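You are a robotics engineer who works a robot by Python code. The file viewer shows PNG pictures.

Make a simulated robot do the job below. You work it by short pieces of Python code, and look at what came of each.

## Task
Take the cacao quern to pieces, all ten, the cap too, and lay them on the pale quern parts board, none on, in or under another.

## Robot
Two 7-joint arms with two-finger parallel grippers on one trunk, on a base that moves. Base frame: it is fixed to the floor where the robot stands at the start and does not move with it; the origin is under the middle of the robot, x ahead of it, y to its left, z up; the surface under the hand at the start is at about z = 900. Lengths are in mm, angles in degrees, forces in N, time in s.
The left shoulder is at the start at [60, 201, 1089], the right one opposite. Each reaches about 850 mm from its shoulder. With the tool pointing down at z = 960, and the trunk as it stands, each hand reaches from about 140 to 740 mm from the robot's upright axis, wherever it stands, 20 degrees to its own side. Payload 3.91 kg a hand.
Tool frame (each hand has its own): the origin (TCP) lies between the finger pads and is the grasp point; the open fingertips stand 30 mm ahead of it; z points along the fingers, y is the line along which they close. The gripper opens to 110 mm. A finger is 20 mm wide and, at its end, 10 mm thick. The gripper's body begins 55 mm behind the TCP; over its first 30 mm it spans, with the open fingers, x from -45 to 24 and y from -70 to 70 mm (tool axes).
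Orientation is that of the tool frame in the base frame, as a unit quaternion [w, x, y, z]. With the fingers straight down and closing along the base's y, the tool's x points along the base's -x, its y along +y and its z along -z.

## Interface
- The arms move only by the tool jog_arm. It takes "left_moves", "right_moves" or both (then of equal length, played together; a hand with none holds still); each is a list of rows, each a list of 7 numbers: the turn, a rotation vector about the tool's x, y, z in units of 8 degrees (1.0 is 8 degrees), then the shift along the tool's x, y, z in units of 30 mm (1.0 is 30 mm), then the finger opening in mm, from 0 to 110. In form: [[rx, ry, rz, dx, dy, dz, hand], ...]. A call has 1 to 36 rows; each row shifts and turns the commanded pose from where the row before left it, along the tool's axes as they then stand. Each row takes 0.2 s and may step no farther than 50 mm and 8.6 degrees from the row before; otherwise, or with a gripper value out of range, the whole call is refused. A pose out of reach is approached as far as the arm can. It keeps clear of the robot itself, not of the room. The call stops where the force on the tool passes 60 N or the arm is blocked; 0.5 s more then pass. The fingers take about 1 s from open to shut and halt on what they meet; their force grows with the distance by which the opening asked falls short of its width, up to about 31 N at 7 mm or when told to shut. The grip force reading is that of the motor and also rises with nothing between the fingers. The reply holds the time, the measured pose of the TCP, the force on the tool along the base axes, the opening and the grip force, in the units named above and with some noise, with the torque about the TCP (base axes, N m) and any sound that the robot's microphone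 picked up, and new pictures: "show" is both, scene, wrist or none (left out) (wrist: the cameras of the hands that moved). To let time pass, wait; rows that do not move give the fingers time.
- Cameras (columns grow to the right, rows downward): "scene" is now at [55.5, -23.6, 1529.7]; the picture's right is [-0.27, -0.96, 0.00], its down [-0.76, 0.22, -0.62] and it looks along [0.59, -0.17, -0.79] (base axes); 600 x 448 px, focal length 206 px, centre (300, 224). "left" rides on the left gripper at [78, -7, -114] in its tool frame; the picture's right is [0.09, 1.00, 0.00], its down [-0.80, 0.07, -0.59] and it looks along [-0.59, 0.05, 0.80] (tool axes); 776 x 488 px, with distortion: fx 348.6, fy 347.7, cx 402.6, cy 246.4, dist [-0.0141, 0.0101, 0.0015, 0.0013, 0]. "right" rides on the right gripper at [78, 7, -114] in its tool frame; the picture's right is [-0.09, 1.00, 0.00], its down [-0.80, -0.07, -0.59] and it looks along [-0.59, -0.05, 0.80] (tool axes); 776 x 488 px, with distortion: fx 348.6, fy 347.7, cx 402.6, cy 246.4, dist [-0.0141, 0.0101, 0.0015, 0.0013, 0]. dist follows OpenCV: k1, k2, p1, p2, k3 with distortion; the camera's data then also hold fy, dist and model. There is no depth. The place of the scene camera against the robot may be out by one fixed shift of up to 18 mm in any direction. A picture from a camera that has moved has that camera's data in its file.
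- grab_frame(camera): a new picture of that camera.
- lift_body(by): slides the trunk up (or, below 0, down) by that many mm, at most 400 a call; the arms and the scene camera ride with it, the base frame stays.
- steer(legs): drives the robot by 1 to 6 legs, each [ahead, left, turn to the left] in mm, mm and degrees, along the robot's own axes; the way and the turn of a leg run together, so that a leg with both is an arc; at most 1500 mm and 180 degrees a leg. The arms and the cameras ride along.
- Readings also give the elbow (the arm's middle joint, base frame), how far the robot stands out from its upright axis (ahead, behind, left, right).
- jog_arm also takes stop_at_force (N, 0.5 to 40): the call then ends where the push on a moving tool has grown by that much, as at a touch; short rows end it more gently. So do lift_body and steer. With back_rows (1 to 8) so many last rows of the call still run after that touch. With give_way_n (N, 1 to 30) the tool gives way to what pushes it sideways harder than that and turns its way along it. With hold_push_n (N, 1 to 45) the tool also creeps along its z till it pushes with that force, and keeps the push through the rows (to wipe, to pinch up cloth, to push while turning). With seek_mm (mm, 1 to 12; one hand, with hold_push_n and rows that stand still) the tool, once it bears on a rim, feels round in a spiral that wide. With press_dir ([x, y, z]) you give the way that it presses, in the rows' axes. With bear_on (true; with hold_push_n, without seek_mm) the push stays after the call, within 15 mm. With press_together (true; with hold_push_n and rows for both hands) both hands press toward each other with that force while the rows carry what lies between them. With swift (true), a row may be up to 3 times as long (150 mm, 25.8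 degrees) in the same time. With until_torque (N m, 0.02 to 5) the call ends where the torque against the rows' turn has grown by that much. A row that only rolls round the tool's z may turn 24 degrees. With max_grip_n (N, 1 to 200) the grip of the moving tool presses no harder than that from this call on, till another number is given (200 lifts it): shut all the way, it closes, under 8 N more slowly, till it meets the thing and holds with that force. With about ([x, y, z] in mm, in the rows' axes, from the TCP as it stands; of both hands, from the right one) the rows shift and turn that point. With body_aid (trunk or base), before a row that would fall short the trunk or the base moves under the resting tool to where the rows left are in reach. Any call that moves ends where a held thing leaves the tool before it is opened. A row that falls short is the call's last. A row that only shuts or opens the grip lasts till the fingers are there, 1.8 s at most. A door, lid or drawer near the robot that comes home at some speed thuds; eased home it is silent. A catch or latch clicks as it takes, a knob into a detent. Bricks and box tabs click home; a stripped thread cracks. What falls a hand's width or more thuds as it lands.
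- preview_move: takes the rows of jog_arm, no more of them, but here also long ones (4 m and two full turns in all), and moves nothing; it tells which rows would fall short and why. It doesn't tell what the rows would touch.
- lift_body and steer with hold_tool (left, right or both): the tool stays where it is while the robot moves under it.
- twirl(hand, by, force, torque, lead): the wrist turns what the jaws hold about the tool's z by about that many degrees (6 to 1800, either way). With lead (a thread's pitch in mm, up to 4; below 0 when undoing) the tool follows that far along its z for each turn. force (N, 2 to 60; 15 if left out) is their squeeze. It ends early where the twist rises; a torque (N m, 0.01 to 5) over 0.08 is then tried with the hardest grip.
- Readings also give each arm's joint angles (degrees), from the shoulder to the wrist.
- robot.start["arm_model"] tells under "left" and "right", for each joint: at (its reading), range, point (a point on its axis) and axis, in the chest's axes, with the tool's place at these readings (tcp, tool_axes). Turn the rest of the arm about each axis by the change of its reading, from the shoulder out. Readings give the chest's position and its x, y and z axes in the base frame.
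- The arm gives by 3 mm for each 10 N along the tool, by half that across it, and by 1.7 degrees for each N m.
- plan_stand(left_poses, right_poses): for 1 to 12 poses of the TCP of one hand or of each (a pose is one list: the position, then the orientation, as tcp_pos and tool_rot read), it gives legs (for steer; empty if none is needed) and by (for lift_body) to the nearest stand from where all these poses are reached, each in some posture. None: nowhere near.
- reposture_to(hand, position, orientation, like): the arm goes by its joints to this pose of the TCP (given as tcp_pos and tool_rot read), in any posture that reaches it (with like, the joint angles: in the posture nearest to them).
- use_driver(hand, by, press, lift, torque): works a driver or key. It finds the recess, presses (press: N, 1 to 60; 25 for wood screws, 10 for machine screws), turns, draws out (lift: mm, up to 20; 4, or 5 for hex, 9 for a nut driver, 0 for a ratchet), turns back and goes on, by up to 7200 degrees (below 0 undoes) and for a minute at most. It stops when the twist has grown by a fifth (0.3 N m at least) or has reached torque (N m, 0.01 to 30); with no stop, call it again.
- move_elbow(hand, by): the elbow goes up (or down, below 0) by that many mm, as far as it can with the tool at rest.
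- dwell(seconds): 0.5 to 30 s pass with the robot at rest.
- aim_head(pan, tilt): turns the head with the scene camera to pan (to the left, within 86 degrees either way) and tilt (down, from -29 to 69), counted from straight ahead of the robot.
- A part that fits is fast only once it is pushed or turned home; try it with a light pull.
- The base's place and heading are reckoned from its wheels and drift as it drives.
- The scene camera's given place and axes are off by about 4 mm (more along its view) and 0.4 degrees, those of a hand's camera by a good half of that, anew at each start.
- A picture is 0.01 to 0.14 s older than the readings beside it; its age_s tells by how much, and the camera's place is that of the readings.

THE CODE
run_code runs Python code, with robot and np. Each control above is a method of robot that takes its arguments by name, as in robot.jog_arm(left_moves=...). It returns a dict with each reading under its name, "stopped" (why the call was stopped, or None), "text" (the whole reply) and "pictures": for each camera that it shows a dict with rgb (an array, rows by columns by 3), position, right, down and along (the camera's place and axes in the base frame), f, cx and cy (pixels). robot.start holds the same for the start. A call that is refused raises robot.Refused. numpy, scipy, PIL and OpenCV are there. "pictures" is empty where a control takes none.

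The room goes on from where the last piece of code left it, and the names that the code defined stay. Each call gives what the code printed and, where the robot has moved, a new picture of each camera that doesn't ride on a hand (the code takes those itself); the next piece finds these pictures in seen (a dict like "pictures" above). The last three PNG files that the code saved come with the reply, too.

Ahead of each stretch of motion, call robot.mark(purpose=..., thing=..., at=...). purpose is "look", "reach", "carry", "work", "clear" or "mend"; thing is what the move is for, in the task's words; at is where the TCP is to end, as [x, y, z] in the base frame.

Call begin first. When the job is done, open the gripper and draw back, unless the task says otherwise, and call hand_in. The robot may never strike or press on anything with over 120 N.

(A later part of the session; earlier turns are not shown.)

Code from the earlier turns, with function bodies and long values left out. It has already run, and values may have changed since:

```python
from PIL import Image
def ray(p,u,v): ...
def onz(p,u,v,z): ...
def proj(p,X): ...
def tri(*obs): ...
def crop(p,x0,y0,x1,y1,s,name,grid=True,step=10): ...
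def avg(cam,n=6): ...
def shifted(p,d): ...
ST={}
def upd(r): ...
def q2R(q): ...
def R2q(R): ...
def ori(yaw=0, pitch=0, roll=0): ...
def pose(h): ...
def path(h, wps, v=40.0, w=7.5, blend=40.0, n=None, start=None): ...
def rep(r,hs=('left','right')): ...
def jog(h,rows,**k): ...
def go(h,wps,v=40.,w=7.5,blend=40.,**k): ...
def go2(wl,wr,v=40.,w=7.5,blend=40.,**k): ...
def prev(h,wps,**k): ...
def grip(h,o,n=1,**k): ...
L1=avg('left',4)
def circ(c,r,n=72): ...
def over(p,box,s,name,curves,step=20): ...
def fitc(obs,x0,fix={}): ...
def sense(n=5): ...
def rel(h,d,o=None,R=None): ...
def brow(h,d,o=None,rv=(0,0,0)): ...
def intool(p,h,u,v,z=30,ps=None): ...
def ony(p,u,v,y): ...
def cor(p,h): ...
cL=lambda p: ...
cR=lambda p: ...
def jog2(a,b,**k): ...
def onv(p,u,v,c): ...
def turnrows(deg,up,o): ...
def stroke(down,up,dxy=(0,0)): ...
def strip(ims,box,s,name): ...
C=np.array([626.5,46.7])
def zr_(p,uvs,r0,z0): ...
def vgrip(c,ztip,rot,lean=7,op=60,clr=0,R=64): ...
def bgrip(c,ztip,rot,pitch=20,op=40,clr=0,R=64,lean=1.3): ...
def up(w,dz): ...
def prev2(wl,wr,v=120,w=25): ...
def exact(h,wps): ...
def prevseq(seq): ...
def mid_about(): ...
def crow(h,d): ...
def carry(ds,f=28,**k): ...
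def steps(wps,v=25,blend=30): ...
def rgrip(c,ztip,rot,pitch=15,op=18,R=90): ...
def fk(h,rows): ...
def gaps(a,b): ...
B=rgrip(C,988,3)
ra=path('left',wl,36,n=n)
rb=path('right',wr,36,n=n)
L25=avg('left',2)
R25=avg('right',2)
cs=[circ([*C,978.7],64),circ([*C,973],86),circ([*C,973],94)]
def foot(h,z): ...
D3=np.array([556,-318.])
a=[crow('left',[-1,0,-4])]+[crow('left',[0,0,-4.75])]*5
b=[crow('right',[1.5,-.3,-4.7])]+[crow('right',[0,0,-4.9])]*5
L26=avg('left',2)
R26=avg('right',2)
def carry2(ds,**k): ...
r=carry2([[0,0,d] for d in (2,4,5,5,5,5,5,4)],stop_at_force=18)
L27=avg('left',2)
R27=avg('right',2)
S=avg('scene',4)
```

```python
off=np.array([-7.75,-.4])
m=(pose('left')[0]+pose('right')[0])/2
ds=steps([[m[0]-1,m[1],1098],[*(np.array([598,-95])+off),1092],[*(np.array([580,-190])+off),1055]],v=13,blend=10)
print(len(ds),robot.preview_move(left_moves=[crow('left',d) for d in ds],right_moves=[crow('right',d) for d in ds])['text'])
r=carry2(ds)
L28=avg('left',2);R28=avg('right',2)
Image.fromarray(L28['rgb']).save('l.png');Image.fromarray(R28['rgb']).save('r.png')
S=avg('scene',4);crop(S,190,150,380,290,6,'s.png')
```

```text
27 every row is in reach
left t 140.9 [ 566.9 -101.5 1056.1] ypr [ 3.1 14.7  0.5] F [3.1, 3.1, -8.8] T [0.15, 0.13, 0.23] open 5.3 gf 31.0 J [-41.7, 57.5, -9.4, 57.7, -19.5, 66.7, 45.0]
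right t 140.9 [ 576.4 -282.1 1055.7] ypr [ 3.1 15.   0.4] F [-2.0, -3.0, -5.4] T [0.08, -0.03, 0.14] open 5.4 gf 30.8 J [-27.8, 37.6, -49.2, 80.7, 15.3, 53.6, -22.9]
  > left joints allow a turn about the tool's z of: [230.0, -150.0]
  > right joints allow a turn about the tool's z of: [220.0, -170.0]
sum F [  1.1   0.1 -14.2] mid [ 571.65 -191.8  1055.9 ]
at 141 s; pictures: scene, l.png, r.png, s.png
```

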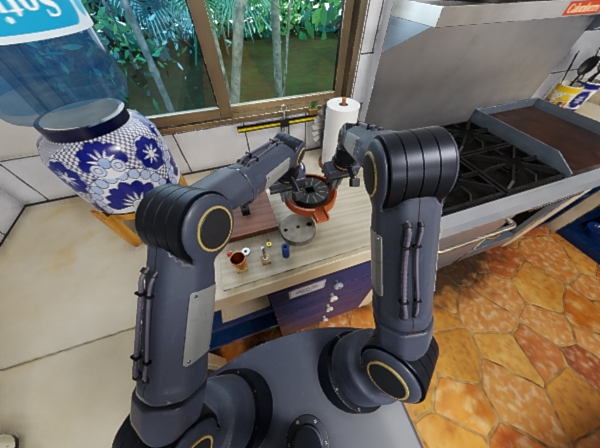

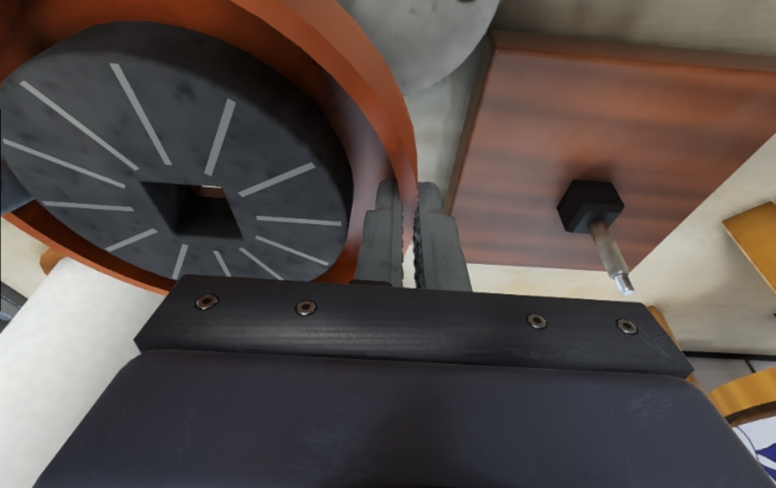

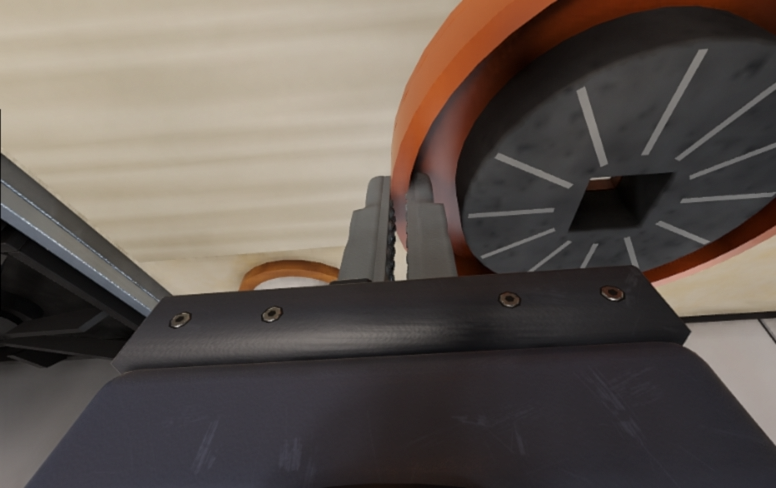

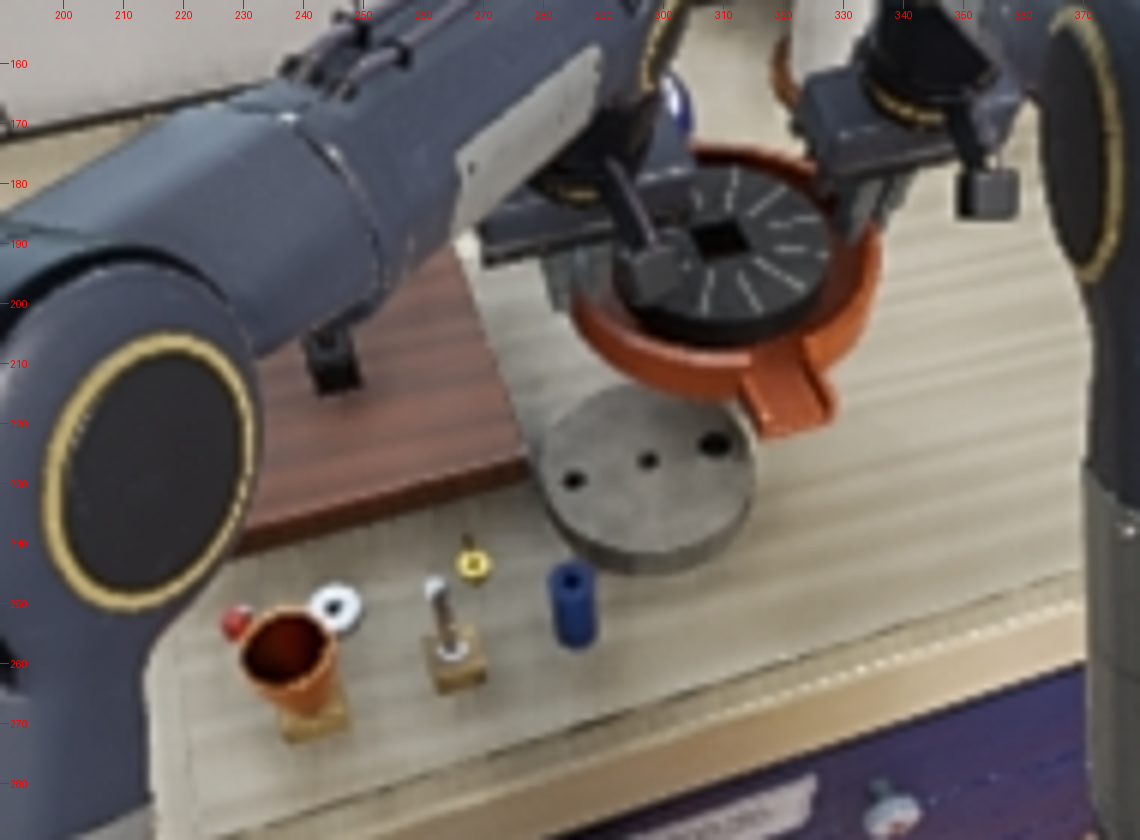

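```python
D3=np.array([556,-322.])
ds=steps([[*(D3+off),1005],[*(D3+off),962]],v=14,blend=25)
print(len(ds),robot.preview_move(left_moves=[crow('left',d) for d in ds],right_moves=[crow('right',d) for d in ds])['text'])
r=carry2(ds)
if not r['stopped']:
    r=carry2([[0,0,-2]]*6,stop_at_force=6.5)
L29=avg('left',2);R29=avg('right',2)
Image.fromarray(L29['rgb']).save('l.png');Image.fromarray(R29['rgb']).save('r.png')
crop(L28,530,160,670,305,7,'l2.png',step=20)
```

```text
15 every row is in reach
left t 144.2 [ 543.7 -231.4  960.8] ypr [ 3.1 14.7  0.3] F [1.7, 2.5, -7.1] T [-0.07, 0.16, 0.27] open 5.3 gf 30.8 J [-48.0, 79.5, -8.6, 37.9, -17.9, 68.1, 54.1]
right t 144.2 [ 554.  -412.2  963.6] ypr [ 3.  14.9  0.1] F [-2.8, -2.7, -6.7] T [-0.05, -0.05, 0.22] open 5.4 gf 30.8 J [-3.5, 40.0, -40.5, 81.6, 20.8, 44.3, -42.9]
  > left joints allow a turn about the tool's z of: [230.0, -130.0]
  > right joints allow a turn about the tool's z of: [230.0, -170.0]
sum F [ -1.1  -0.2 -13.8] mid [ 548.85 -321.8   962.2 ]
STOPPED: stopped in row 6 (right hand): the force on the tool changed by as much as was asked; the commanded pose now lies on the row's line, as far along as the tool got
left t 145.9 [ 542.7 -231.8  956.3] ypr [ 3.1 14.7  0.3] F [-0.9, 2.9, -5.8] T [-0.04, -0.05, 0.05] open 5.3 gf 30.7 J [-47.9, 79.9, -8.7, 38.5, -17.9, 67.2, 54.3]
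right t 145.9 [ 552.4 -413.1  958. ] ypr [ 3.1 15.1 -0.1] F [0.9, -1.5, -5.6] T [0.03, -0.08, 0.01] open 5.4 gf 31.3 J [-4.0, 40.9, -41.8, 82.1, 22.8, 43.7, -44.3]
  > left joints allow a turn about the tool's z of: [230.0, -130.0]
  > right joints allow a turn about the tool's z of: [230.0, -170.0]
  > stopped in row 6 (right hand): the force on the tool changed by as much as was asked; the commanded pose now lies on the row's line, as far along as the tool got
sum F [  0.    1.4 -11.4] mid [ 547.55 -322.45  957.15]
at 146 s; pictures: scene, l.png, r.png, l2.png
```

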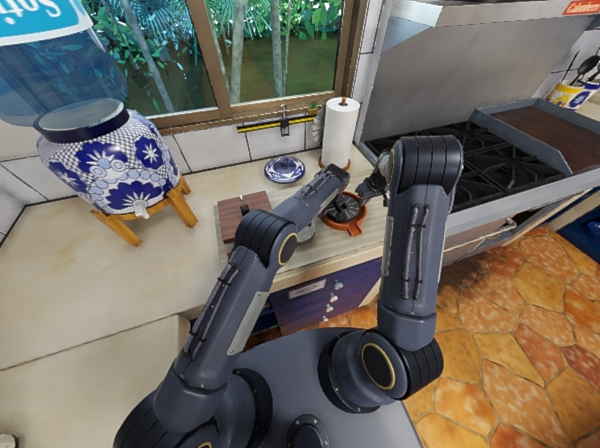

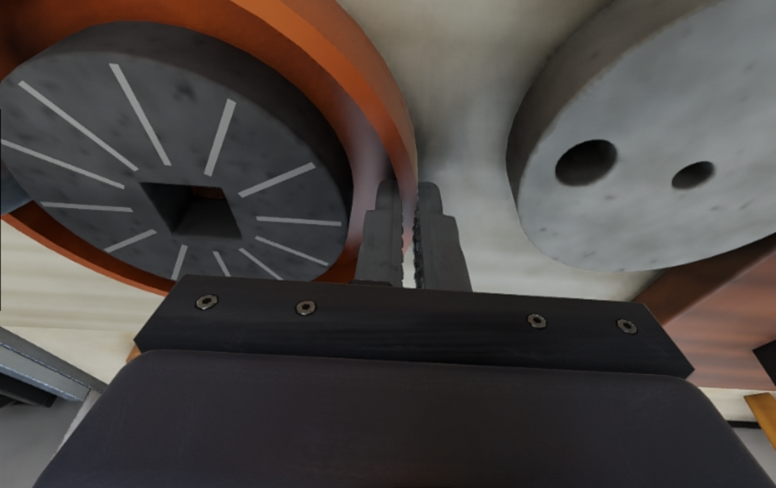

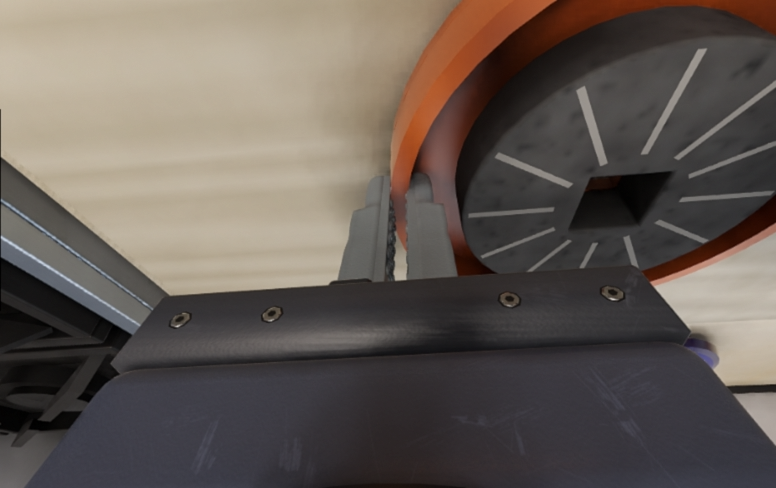

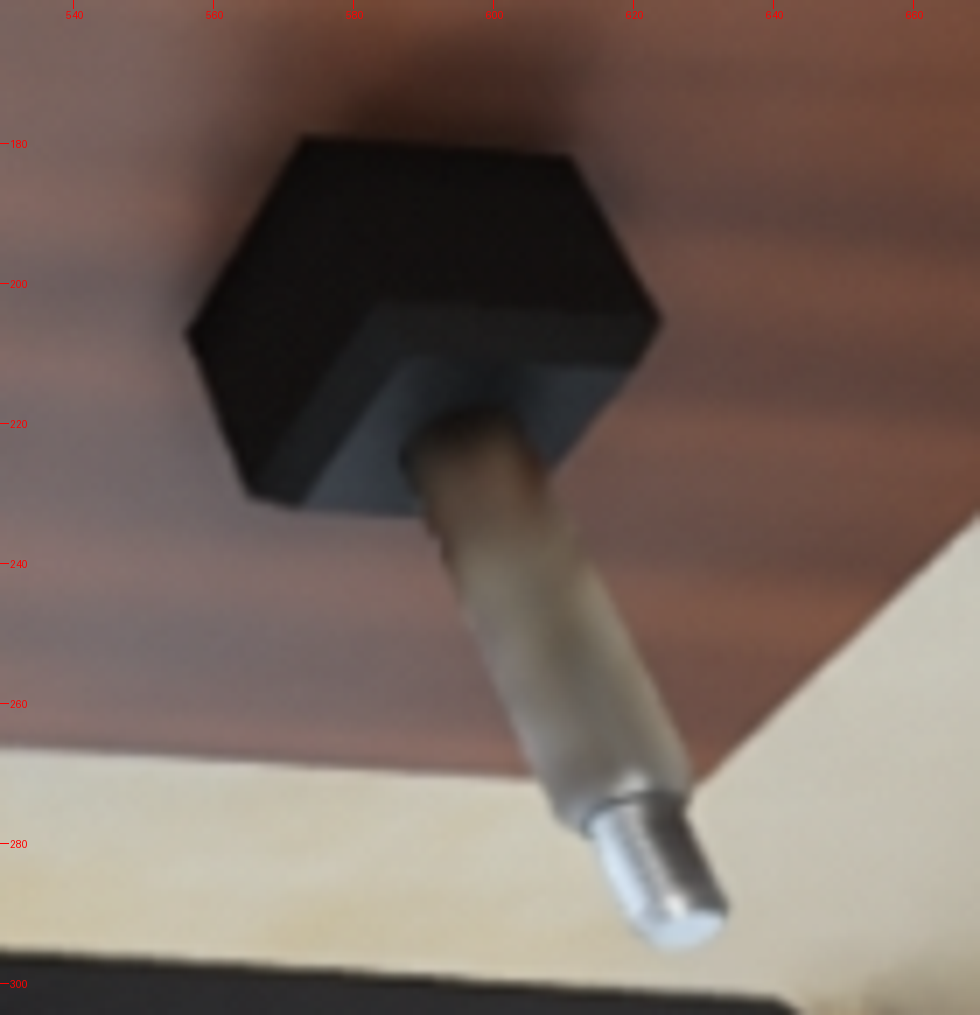

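```python
a=cL(L29);b=cR(R29)
H=[tri((a,*p),(b,*q)) for p,q in [((140,182),(589,178)),((222,187),(675,172)),((242,238),(641,225)),((171,234),(568,230))]];print(H)
Hc=np.mean([h[0] for h in H],0);print(Hc,[np.linalg.norm(H[i][0]-H[i-1][0]) for i in range(4)])
print('stone',fitc([(a,[(346,235),(103,52),(250,97),(320,166),(40,207)]),(b,[(462,215),(740,38),(560,85),(490,153)])],[556,-322,947,64]))
print('back edge',onz(cL(L1),457,226.5,912),onz(cR(R28),180,256,912),onz(cR(R28),330,248,912),'right edge',onz(cR(R28),135,258,912))
crop(R28,0,100,400,320,3.3,'r.png',step=20)
crop(R29,520,130,720,270,6,'r2.png',step=20)
crop(L29,100,140,300,280,6,'l2.png',step=20)
```

```text
[(array([ 544.3, -337.9,  943. ]), [0.1, 0.1]), (array([ 542.1, -306.2,  943.4]), [0.4, 0.4]), (array([ 571.9, -304.5,  944.3]), [0.1, 0.1]), (array([ 574. , -336.4,  944.2]), [0.1, 0.1])]
[ 558.08 -321.25  943.72] [np.float64(29.762056380566225), np.float64(31.77876649588525), np.float64(29.862016006961035), np.float64(31.969203931283598)]
stone (array([ 557.78, -321.46,  943.87,   64.33]), np.float64(1.63))
back edge [732.81 174.57 912.  ] [ 769.18 -523.41  912.  ] [ 766.4  -359.65  912.  ] right edge [ 769.26 -572.8   912.  ]
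at 146 s; pictures: r.png, r2.png, l2.png
```

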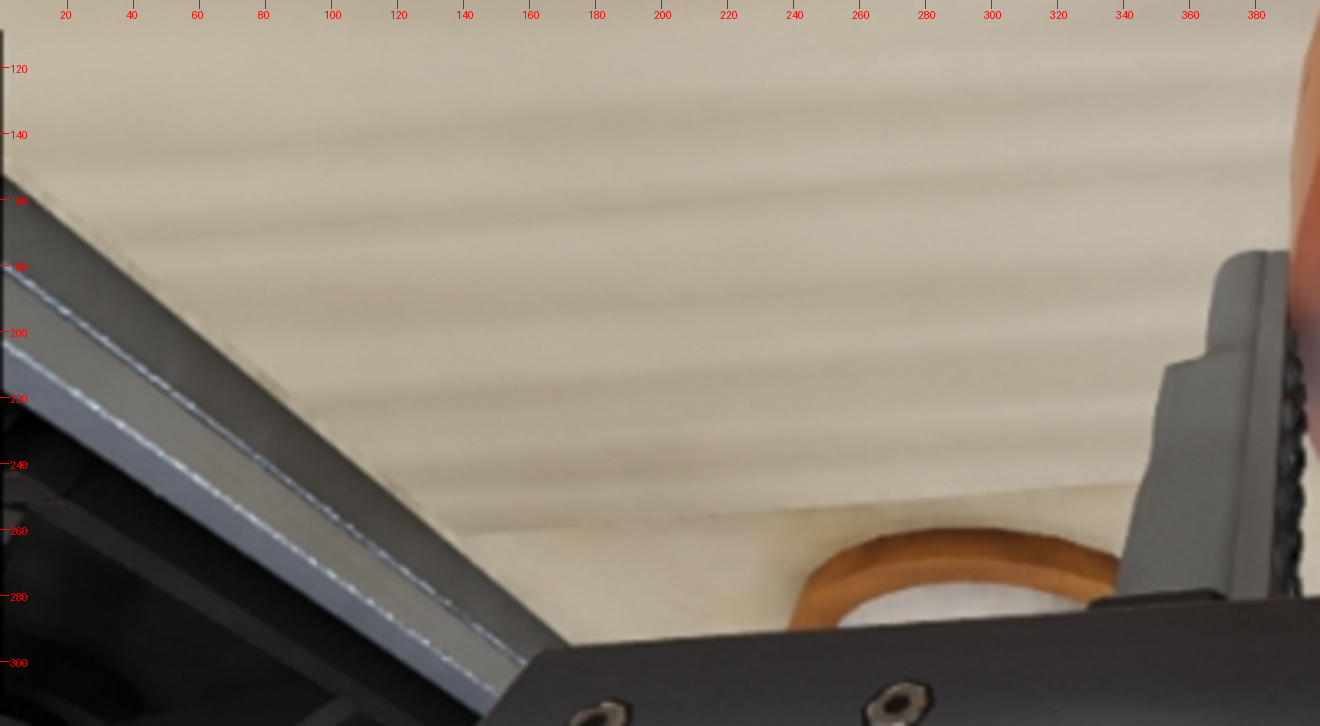

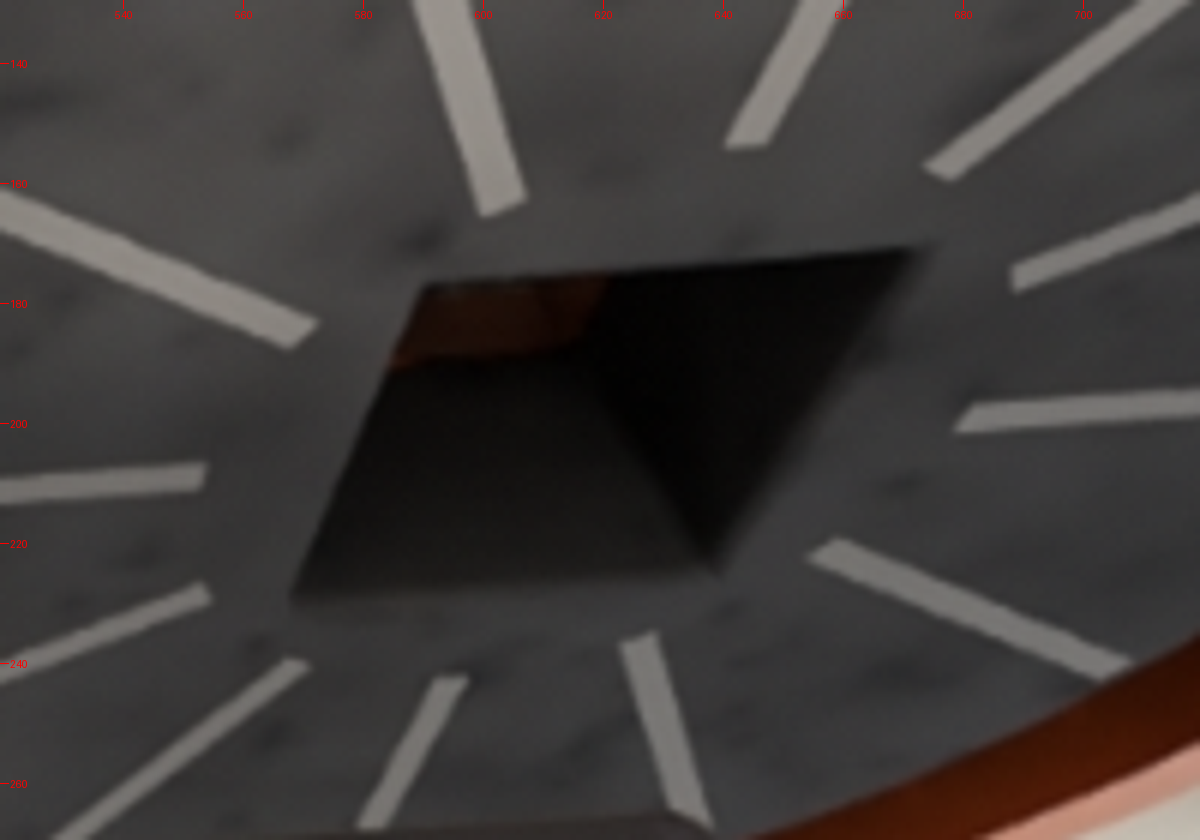

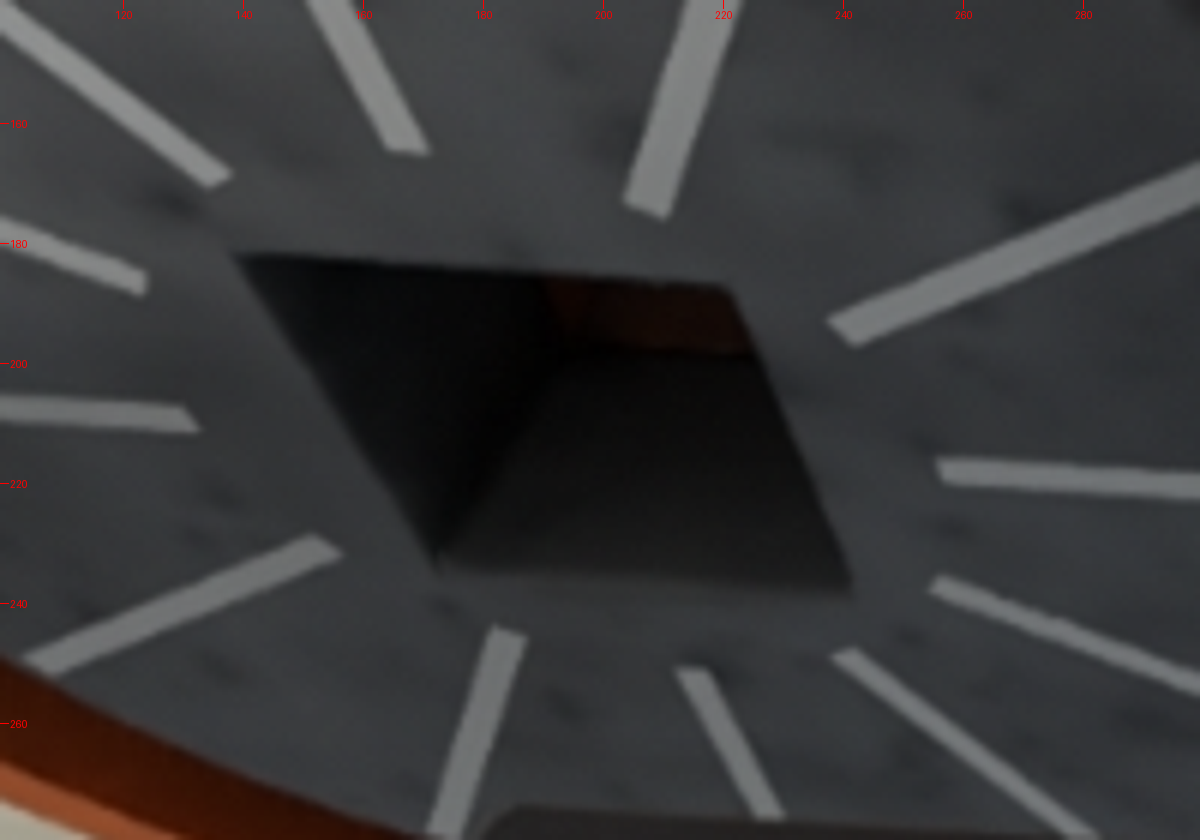

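```python
robot.mark(purpose='clear',thing='tray',at=[552,-413,1000])
a=[crow('left',[0,0,-1.8]),[0,0,0,0,0,0,18]];b=[crow('right',[0,0,-1.8]),[0,0,0,0,0,0,18]]
r=jog2(a,b)
E=np.array([557.3,-321.8]);ur=np.array([np.sin(np.radians(3.5)),-np.cos(np.radians(3.5))])
TG=np.r_[E+40*ur,953]
robot.mark(purpose='reach',thing='bed stone',at=TG.tolist())
pl=pose('left')[0];pr=pose('right')[0]
l0=[crow('left',[0,0,d]) for d in (12,22)];r0=[crow('right',[0,0,d]) for d in (12,20)]
wl=[(pl+[-5,15,115],None,25),([470,0,1110],None,60),([430,160,1120],None,90)]
wr=[(np.r_[TG[:2]+[-2,-25],1005],ori(3.3,7),45),(np.r_[TG[:2],1000],ori(3.5),60),(np.r_[TG[:2],984],None,60)]
sl=(pl+[0,0,34],pose('left')[1]);sr=(pr+[0,0,32],pose('right')[1])
ra=path('left',wl,38,start=sl);rb=path('right',wr,38,n=len(ra),start=sr)
ra=l0+ra;rb=r0+rb
print(gaps(ra,rb),[p.round() for p,_ in fk('left',ra)])
t=robot.preview_move(left_moves=ra,right_moves=rb)['text'];print(t)
if 'every row' in t and gaps(ra,rb).min()>15:
    r=jog2(ra,rb)
    R30=avg('right',2);L30=avg('left',2)
    cs=[circ([*E,945],64),circ([*E,940],86)]
    over(cR(R30),(280,50,620,290),3.8,'r.png',cs+foot('right',945));Image.fromarray(L30['rgb']).save('l.png')
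```

```text
left t 147.8 [ 542.7 -229.   954.5] ypr [ 2.7 15.1 -0. ] F [0.2, -0.3, 0.9] T [-0.01, 0.01, 0.01] open 18.4 gf 0.1 J [-48.0, 79.3, -8.8, 40.0, -18.2, 65.8, 54.3]
right t 147.8 [ 553.4 -411.   955.5] ypr [ 3.2 15.1  0. ] F [-0.3, -0.7, -0.2] T [0.01, 0.01, 0.01] open 18.5 gf 0.0 J [-4.0, 41.2, -41.6, 82.2, 22.8, 43.5, -44.2]
  > left joints allow a turn about the tool's z of: [230.0, -130.0]
  > right joints allow a turn about the tool's z of: [230.0, -170.0]
[ 26.  26.  27.  30.  40.  63.  92. 122. 152. 182. 212. 241. 273. 306. 341. 367. 379.] [array([ 543., -229.,  966.]), array([ 543., -229.,  988.]), array([ 542., -226., 1006.]), array([ 540., -220., 1035.]), array([ 535., -206., 1062.]), array([ 527., -180., 1076.]), array([ 516., -146., 1082.]), array([ 506., -113., 1089.]), array([ 495.,  -80., 1095.]), array([ 485.,  -47., 1101.]), array([ 474.,  -13., 1107.]), array([ 465.,   21., 1111.]), array([ 456.,   55., 1113.]), array([ 448.,   90., 1116.]), array([ 439.,  124., 1118.]), array([ 433.,  148., 1119.]), array([ 430.,  160., 1120.])]
every row is in reach
left t 152.6 [ 430.   157.4 1120. ] ypr [ 2.6 14.8  0.2] F [-0.2, -0.6, -0.2] T [-0.02, -0.02, 0.01] open 90.4 gf 0.1 J [-36.4, 9.8, -17.1, 106.0, -25.1, 59.4, 31.6]
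right t 152.6 [ 561.1 -360.4  984.1] ypr [ 3.1  0.1 -0.3] F [-0.5, -0.1, -0.5] T [0.01, 0.01, 0.0] open 60.6 gf 0.1 J [-11.5, 47.5, -46.0, 70.4, 14.6, 64.8, -29.7]
  > left joints allow a turn about the tool's z of: [210.0, -140.0]
  > right joints allow a turn about the tool's z of: [220.0, -160.0]
at 153 s; pictures: scene, r.png, l.png
```

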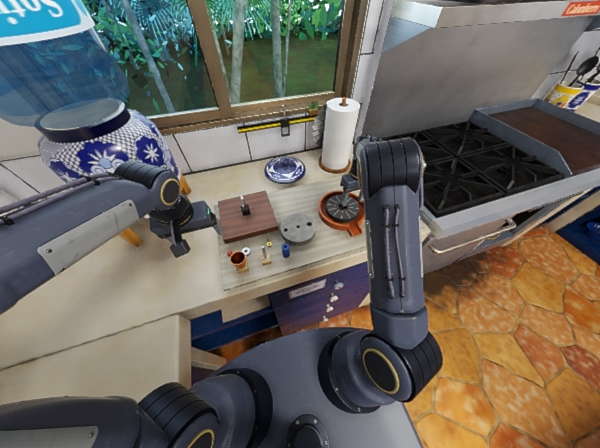

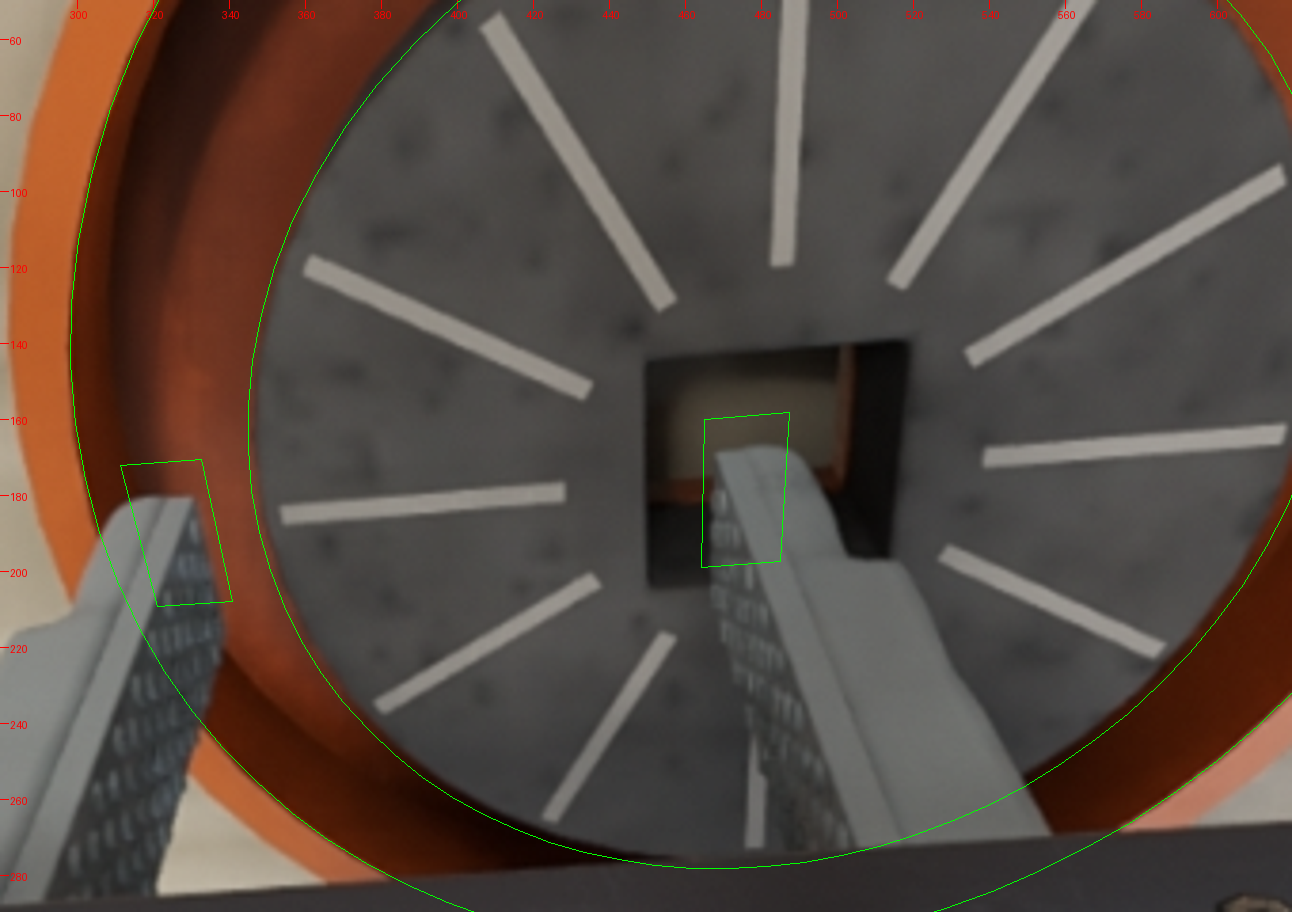

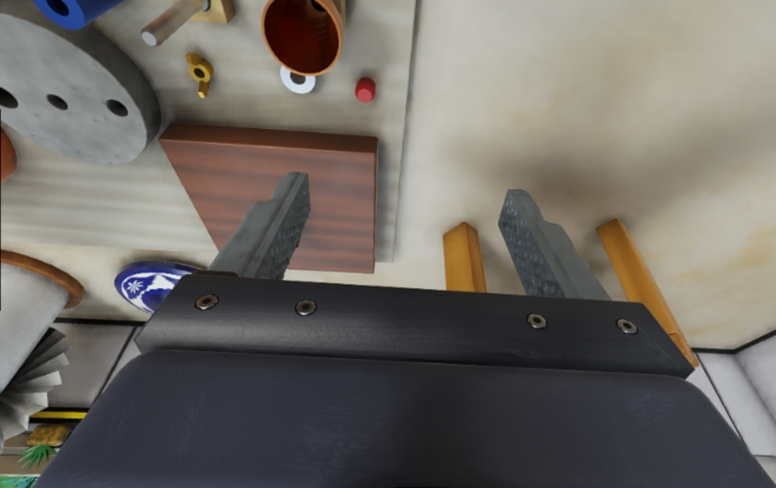

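```python
r=jog('right',[brow('right',[-2.8,-.8,-4])]+[brow('right',[0,0,-4.5])]*6,stop_at_force=5)
if not r['stopped']:
    r=grip('right',0)
    R31=avg('right',2)
    D2=np.array([660,-160.])
    robot.mark(purpose='carry',thing='bed stone',at=[*(D2+40*ur),947])
    if 44<ST['right_opening']<50:
        r=jog('right',[brow('right',[0,0,d]) for d in (3,6,9,10,9,6)]+[brow('right',[0,0,0])]*2)
R32=avg('right',2)
crop(R31,280,20,660,290,3,'r.png',step=20);crop(R32,280,20,660,290,3,'r2.png',step=20)
S=avg('scene',4);crop(S,260,150,400,270,7,'s.png')
```

```text
right t 154.4 [ 555.7 -361.8  952. ] ypr [ 3.1 -0.  -0.3] F [0.1, -0.7, -1.0] T [0.01, -0.03, -0.03] open 60.6 gf 0.0 J [-10.6, 49.8, -46.1, 72.7, 16.7, 60.7, -31.4]
  > right joints allow a turn about the tool's z of: [230.0, -170.0]
right t 155.5 [ 555.7 -361.9  952.2] ypr [ 3.2  0.1 -0.3] F [0.0, 0.3, -0.2] T [-0.08, 0.25, -0.03] open 49.2 gf 30.8 J [-10.6, 49.8, -46.1, 72.7, 16.7, 60.8, -31.3]
  > right joints allow a turn about the tool's z of: [230.0, -170.0]
right t 157.3 [ 556.9 -362.5  994.8] ypr [ 3.2  0.2 -0.3] F [-0.3, -0.9, -7.4] T [-0.32, -0.02, 0.0] open 49.2 gf 31.8 J [-12.6, 46.2, -47.2, 70.6, 14.5, 66.1, -30.0]
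  > right joints allow a turn about the tool's z of: [230.0, -160.0]
at 157 s; pictures: scene, r.png, r2.png, s.png
```

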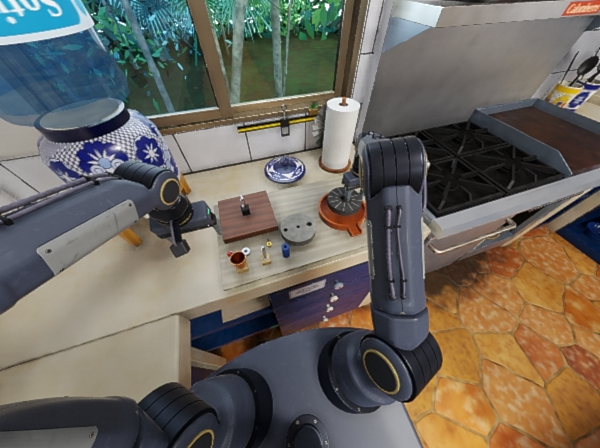

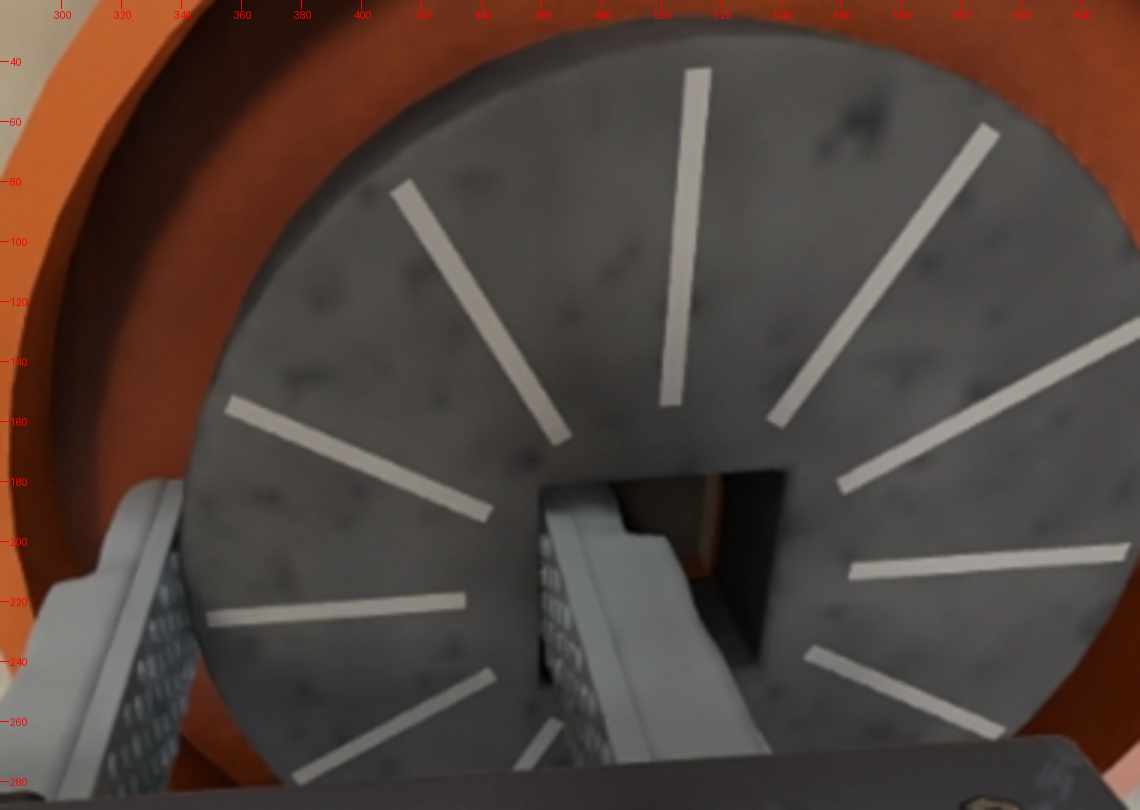

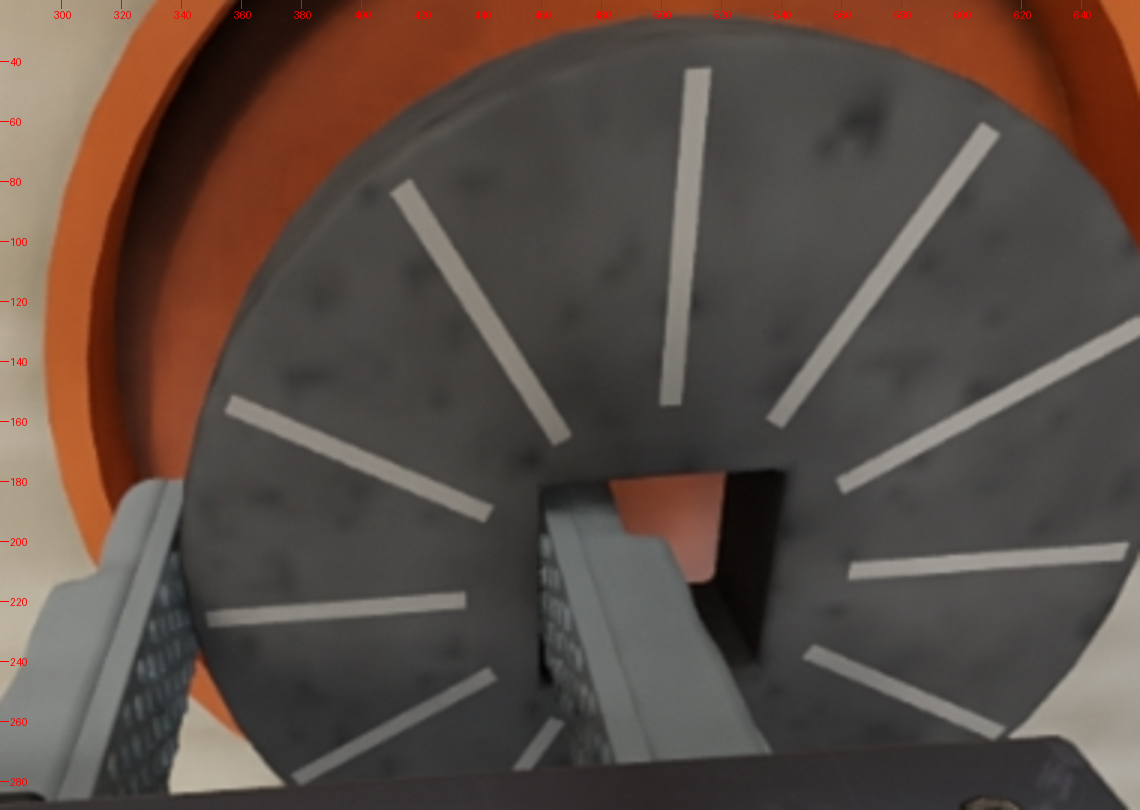

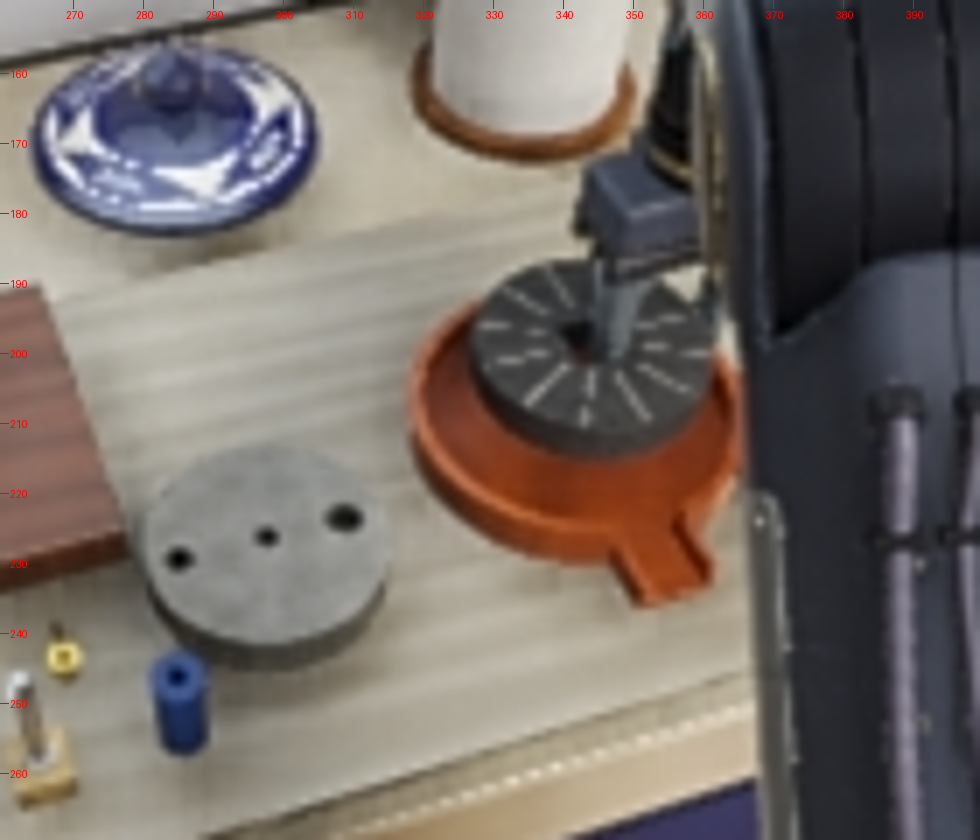

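```python
w=[([661,-200,995],),([661,-200,951],)]
t=robot.preview_move(right_moves=path('right',w,22,blend=18))['text'];print(t)
if 'every row' in t:
    r=go('right',w,v=22,blend=18)
    r=jog('right',[brow('right',[0,0,-2])]*6,stop_at_force=6.5)
R33=avg('right',2);Image.fromarray(R33['rgb']).save('r.png')
S=avg('scene',4);crop(S,200,150,400,290,6,'s.png')
```

```text
every row is in reach
right t 160.4 [ 660.8 -200.3  949.7] ypr [ 3.2  0.1 -0.3] F [0.1, 0.0, -7.5] T [-0.34, -0.03, -0.01] open 49.2 gf 30.6 J [-17.0, 68.0, -43.4, 44.4, 20.0, 74.5, -10.8]
  > right joints allow a turn about the tool's z of: [190.0, -180.0]
STOPPED: stopped in row 6 (right hand): the force on the tool changed by as much as was asked; the commanded pose now lies on the row's line, as far along as the tool got
right t 162.2 [ 660.8 -199.8  944.6] ypr [ 3.2 -0.  -0.2] F [-0.2, 0.3, -5.8] T [-0.17, 0.07, 0.04] open 49.2 gf 31.0 J [-16.7, 68.3, -43.0, 44.6, 20.0, 73.8, -10.8]
  > right joints allow a turn about the tool's z of: [190.0, -180.0]
  > stopped in row 6 (right hand): the force on the tool changed by as much as was asked; the commanded pose now lies on the row's line, as far along as the tool got
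at 162 s; pictures: scene, r.png, s.png
```

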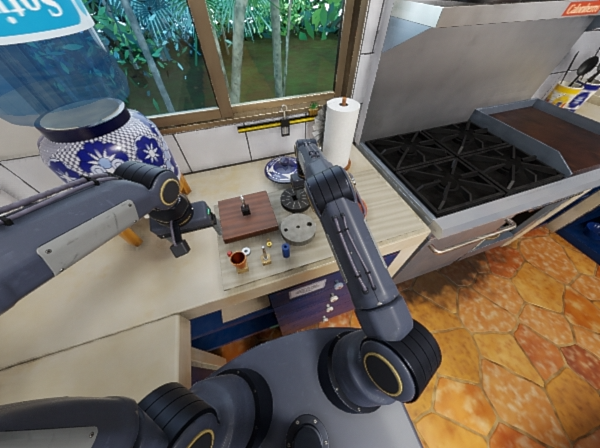

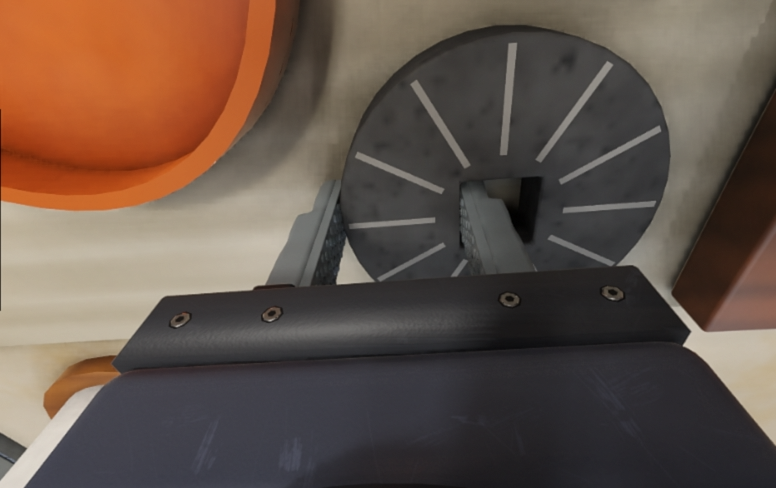

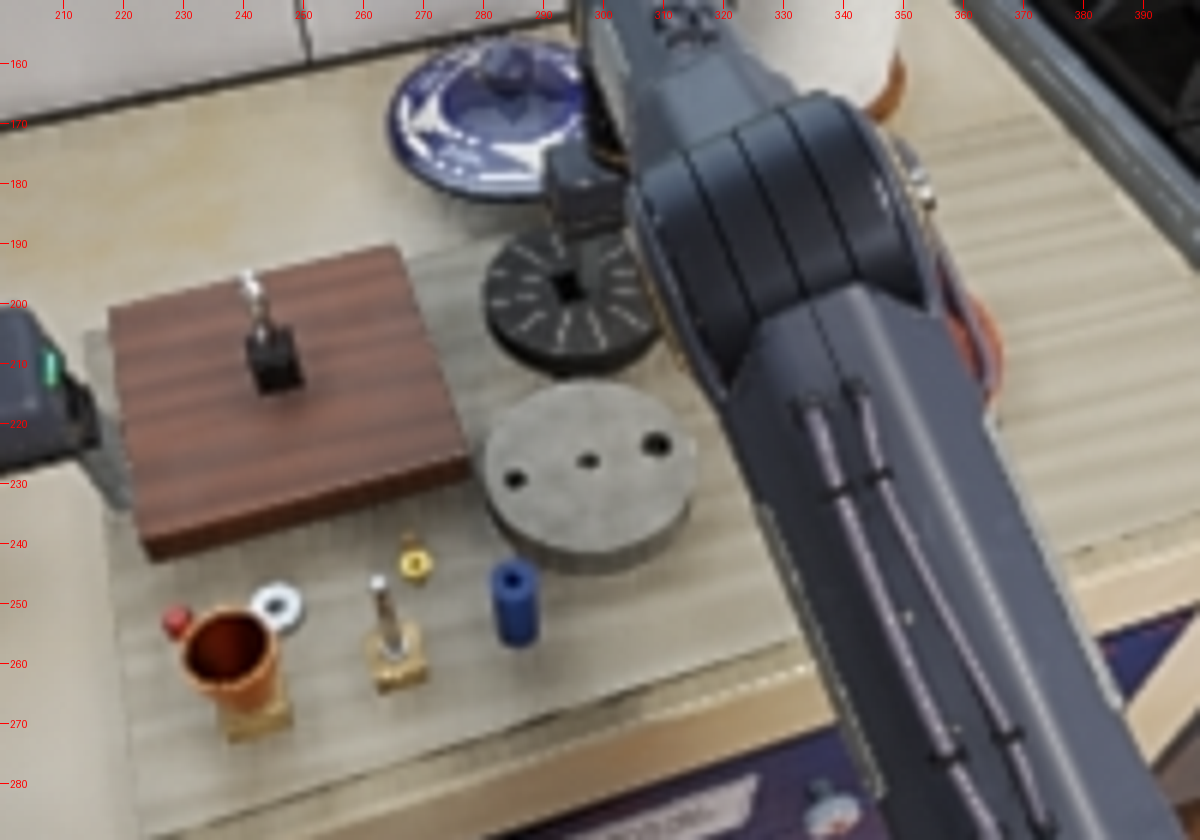

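```python
robot.mark(purpose='clear',thing='bed stone',at=[460,-210,1140])
r=jog('right',[brow('right',[0,0,-1.5]),[0,0,0,0,0,0,62]])
p=pose('right')[0]
r=go('right',[(p+[0,0,85],None,62),([460,-210,1140],ori(3,15),90)],v=36,blend=35)
R34=avg('right',3);L34=avg('left',3);S34=avg('scene',6)
crop(R34,130,0,776,300,2.2,'r.png',grid=False);crop(L34,0,0,450,290,3,'l.png',grid=False);crop(S34,200,140,440,300,5.5,'s.png',grid=False)
```

```text
right t 162.9 [ 662.6 -199.1  944. ] ypr [ 3.2 -0.  -0.1] F [0.0, 0.2, 0.1] T [-0.02, -0.02, 0.0] open 61.8 gf 0.0 J [-16.5, 68.6, -42.9, 44.2, 20.1, 73.9, -10.8]
  > right joints allow a turn about the tool's z of: [190.0, -180.0]
right t 165.5 [ 459.4 -211.3 1140.8] ypr [ 3.  15.1 -0.1] F [-0.3, 0.1, -0.4] T [0.01, 0.0, -0.02] open 90.2 gf 0.1 J [-64.2, 17.4, -64.0, 98.4, -4.6, 59.0, -0.7]
  > right joints allow a turn about the tool's z of: [230.0, -180.0]
at 166 s; pictures: scene, r.png, l.png, s.png
```

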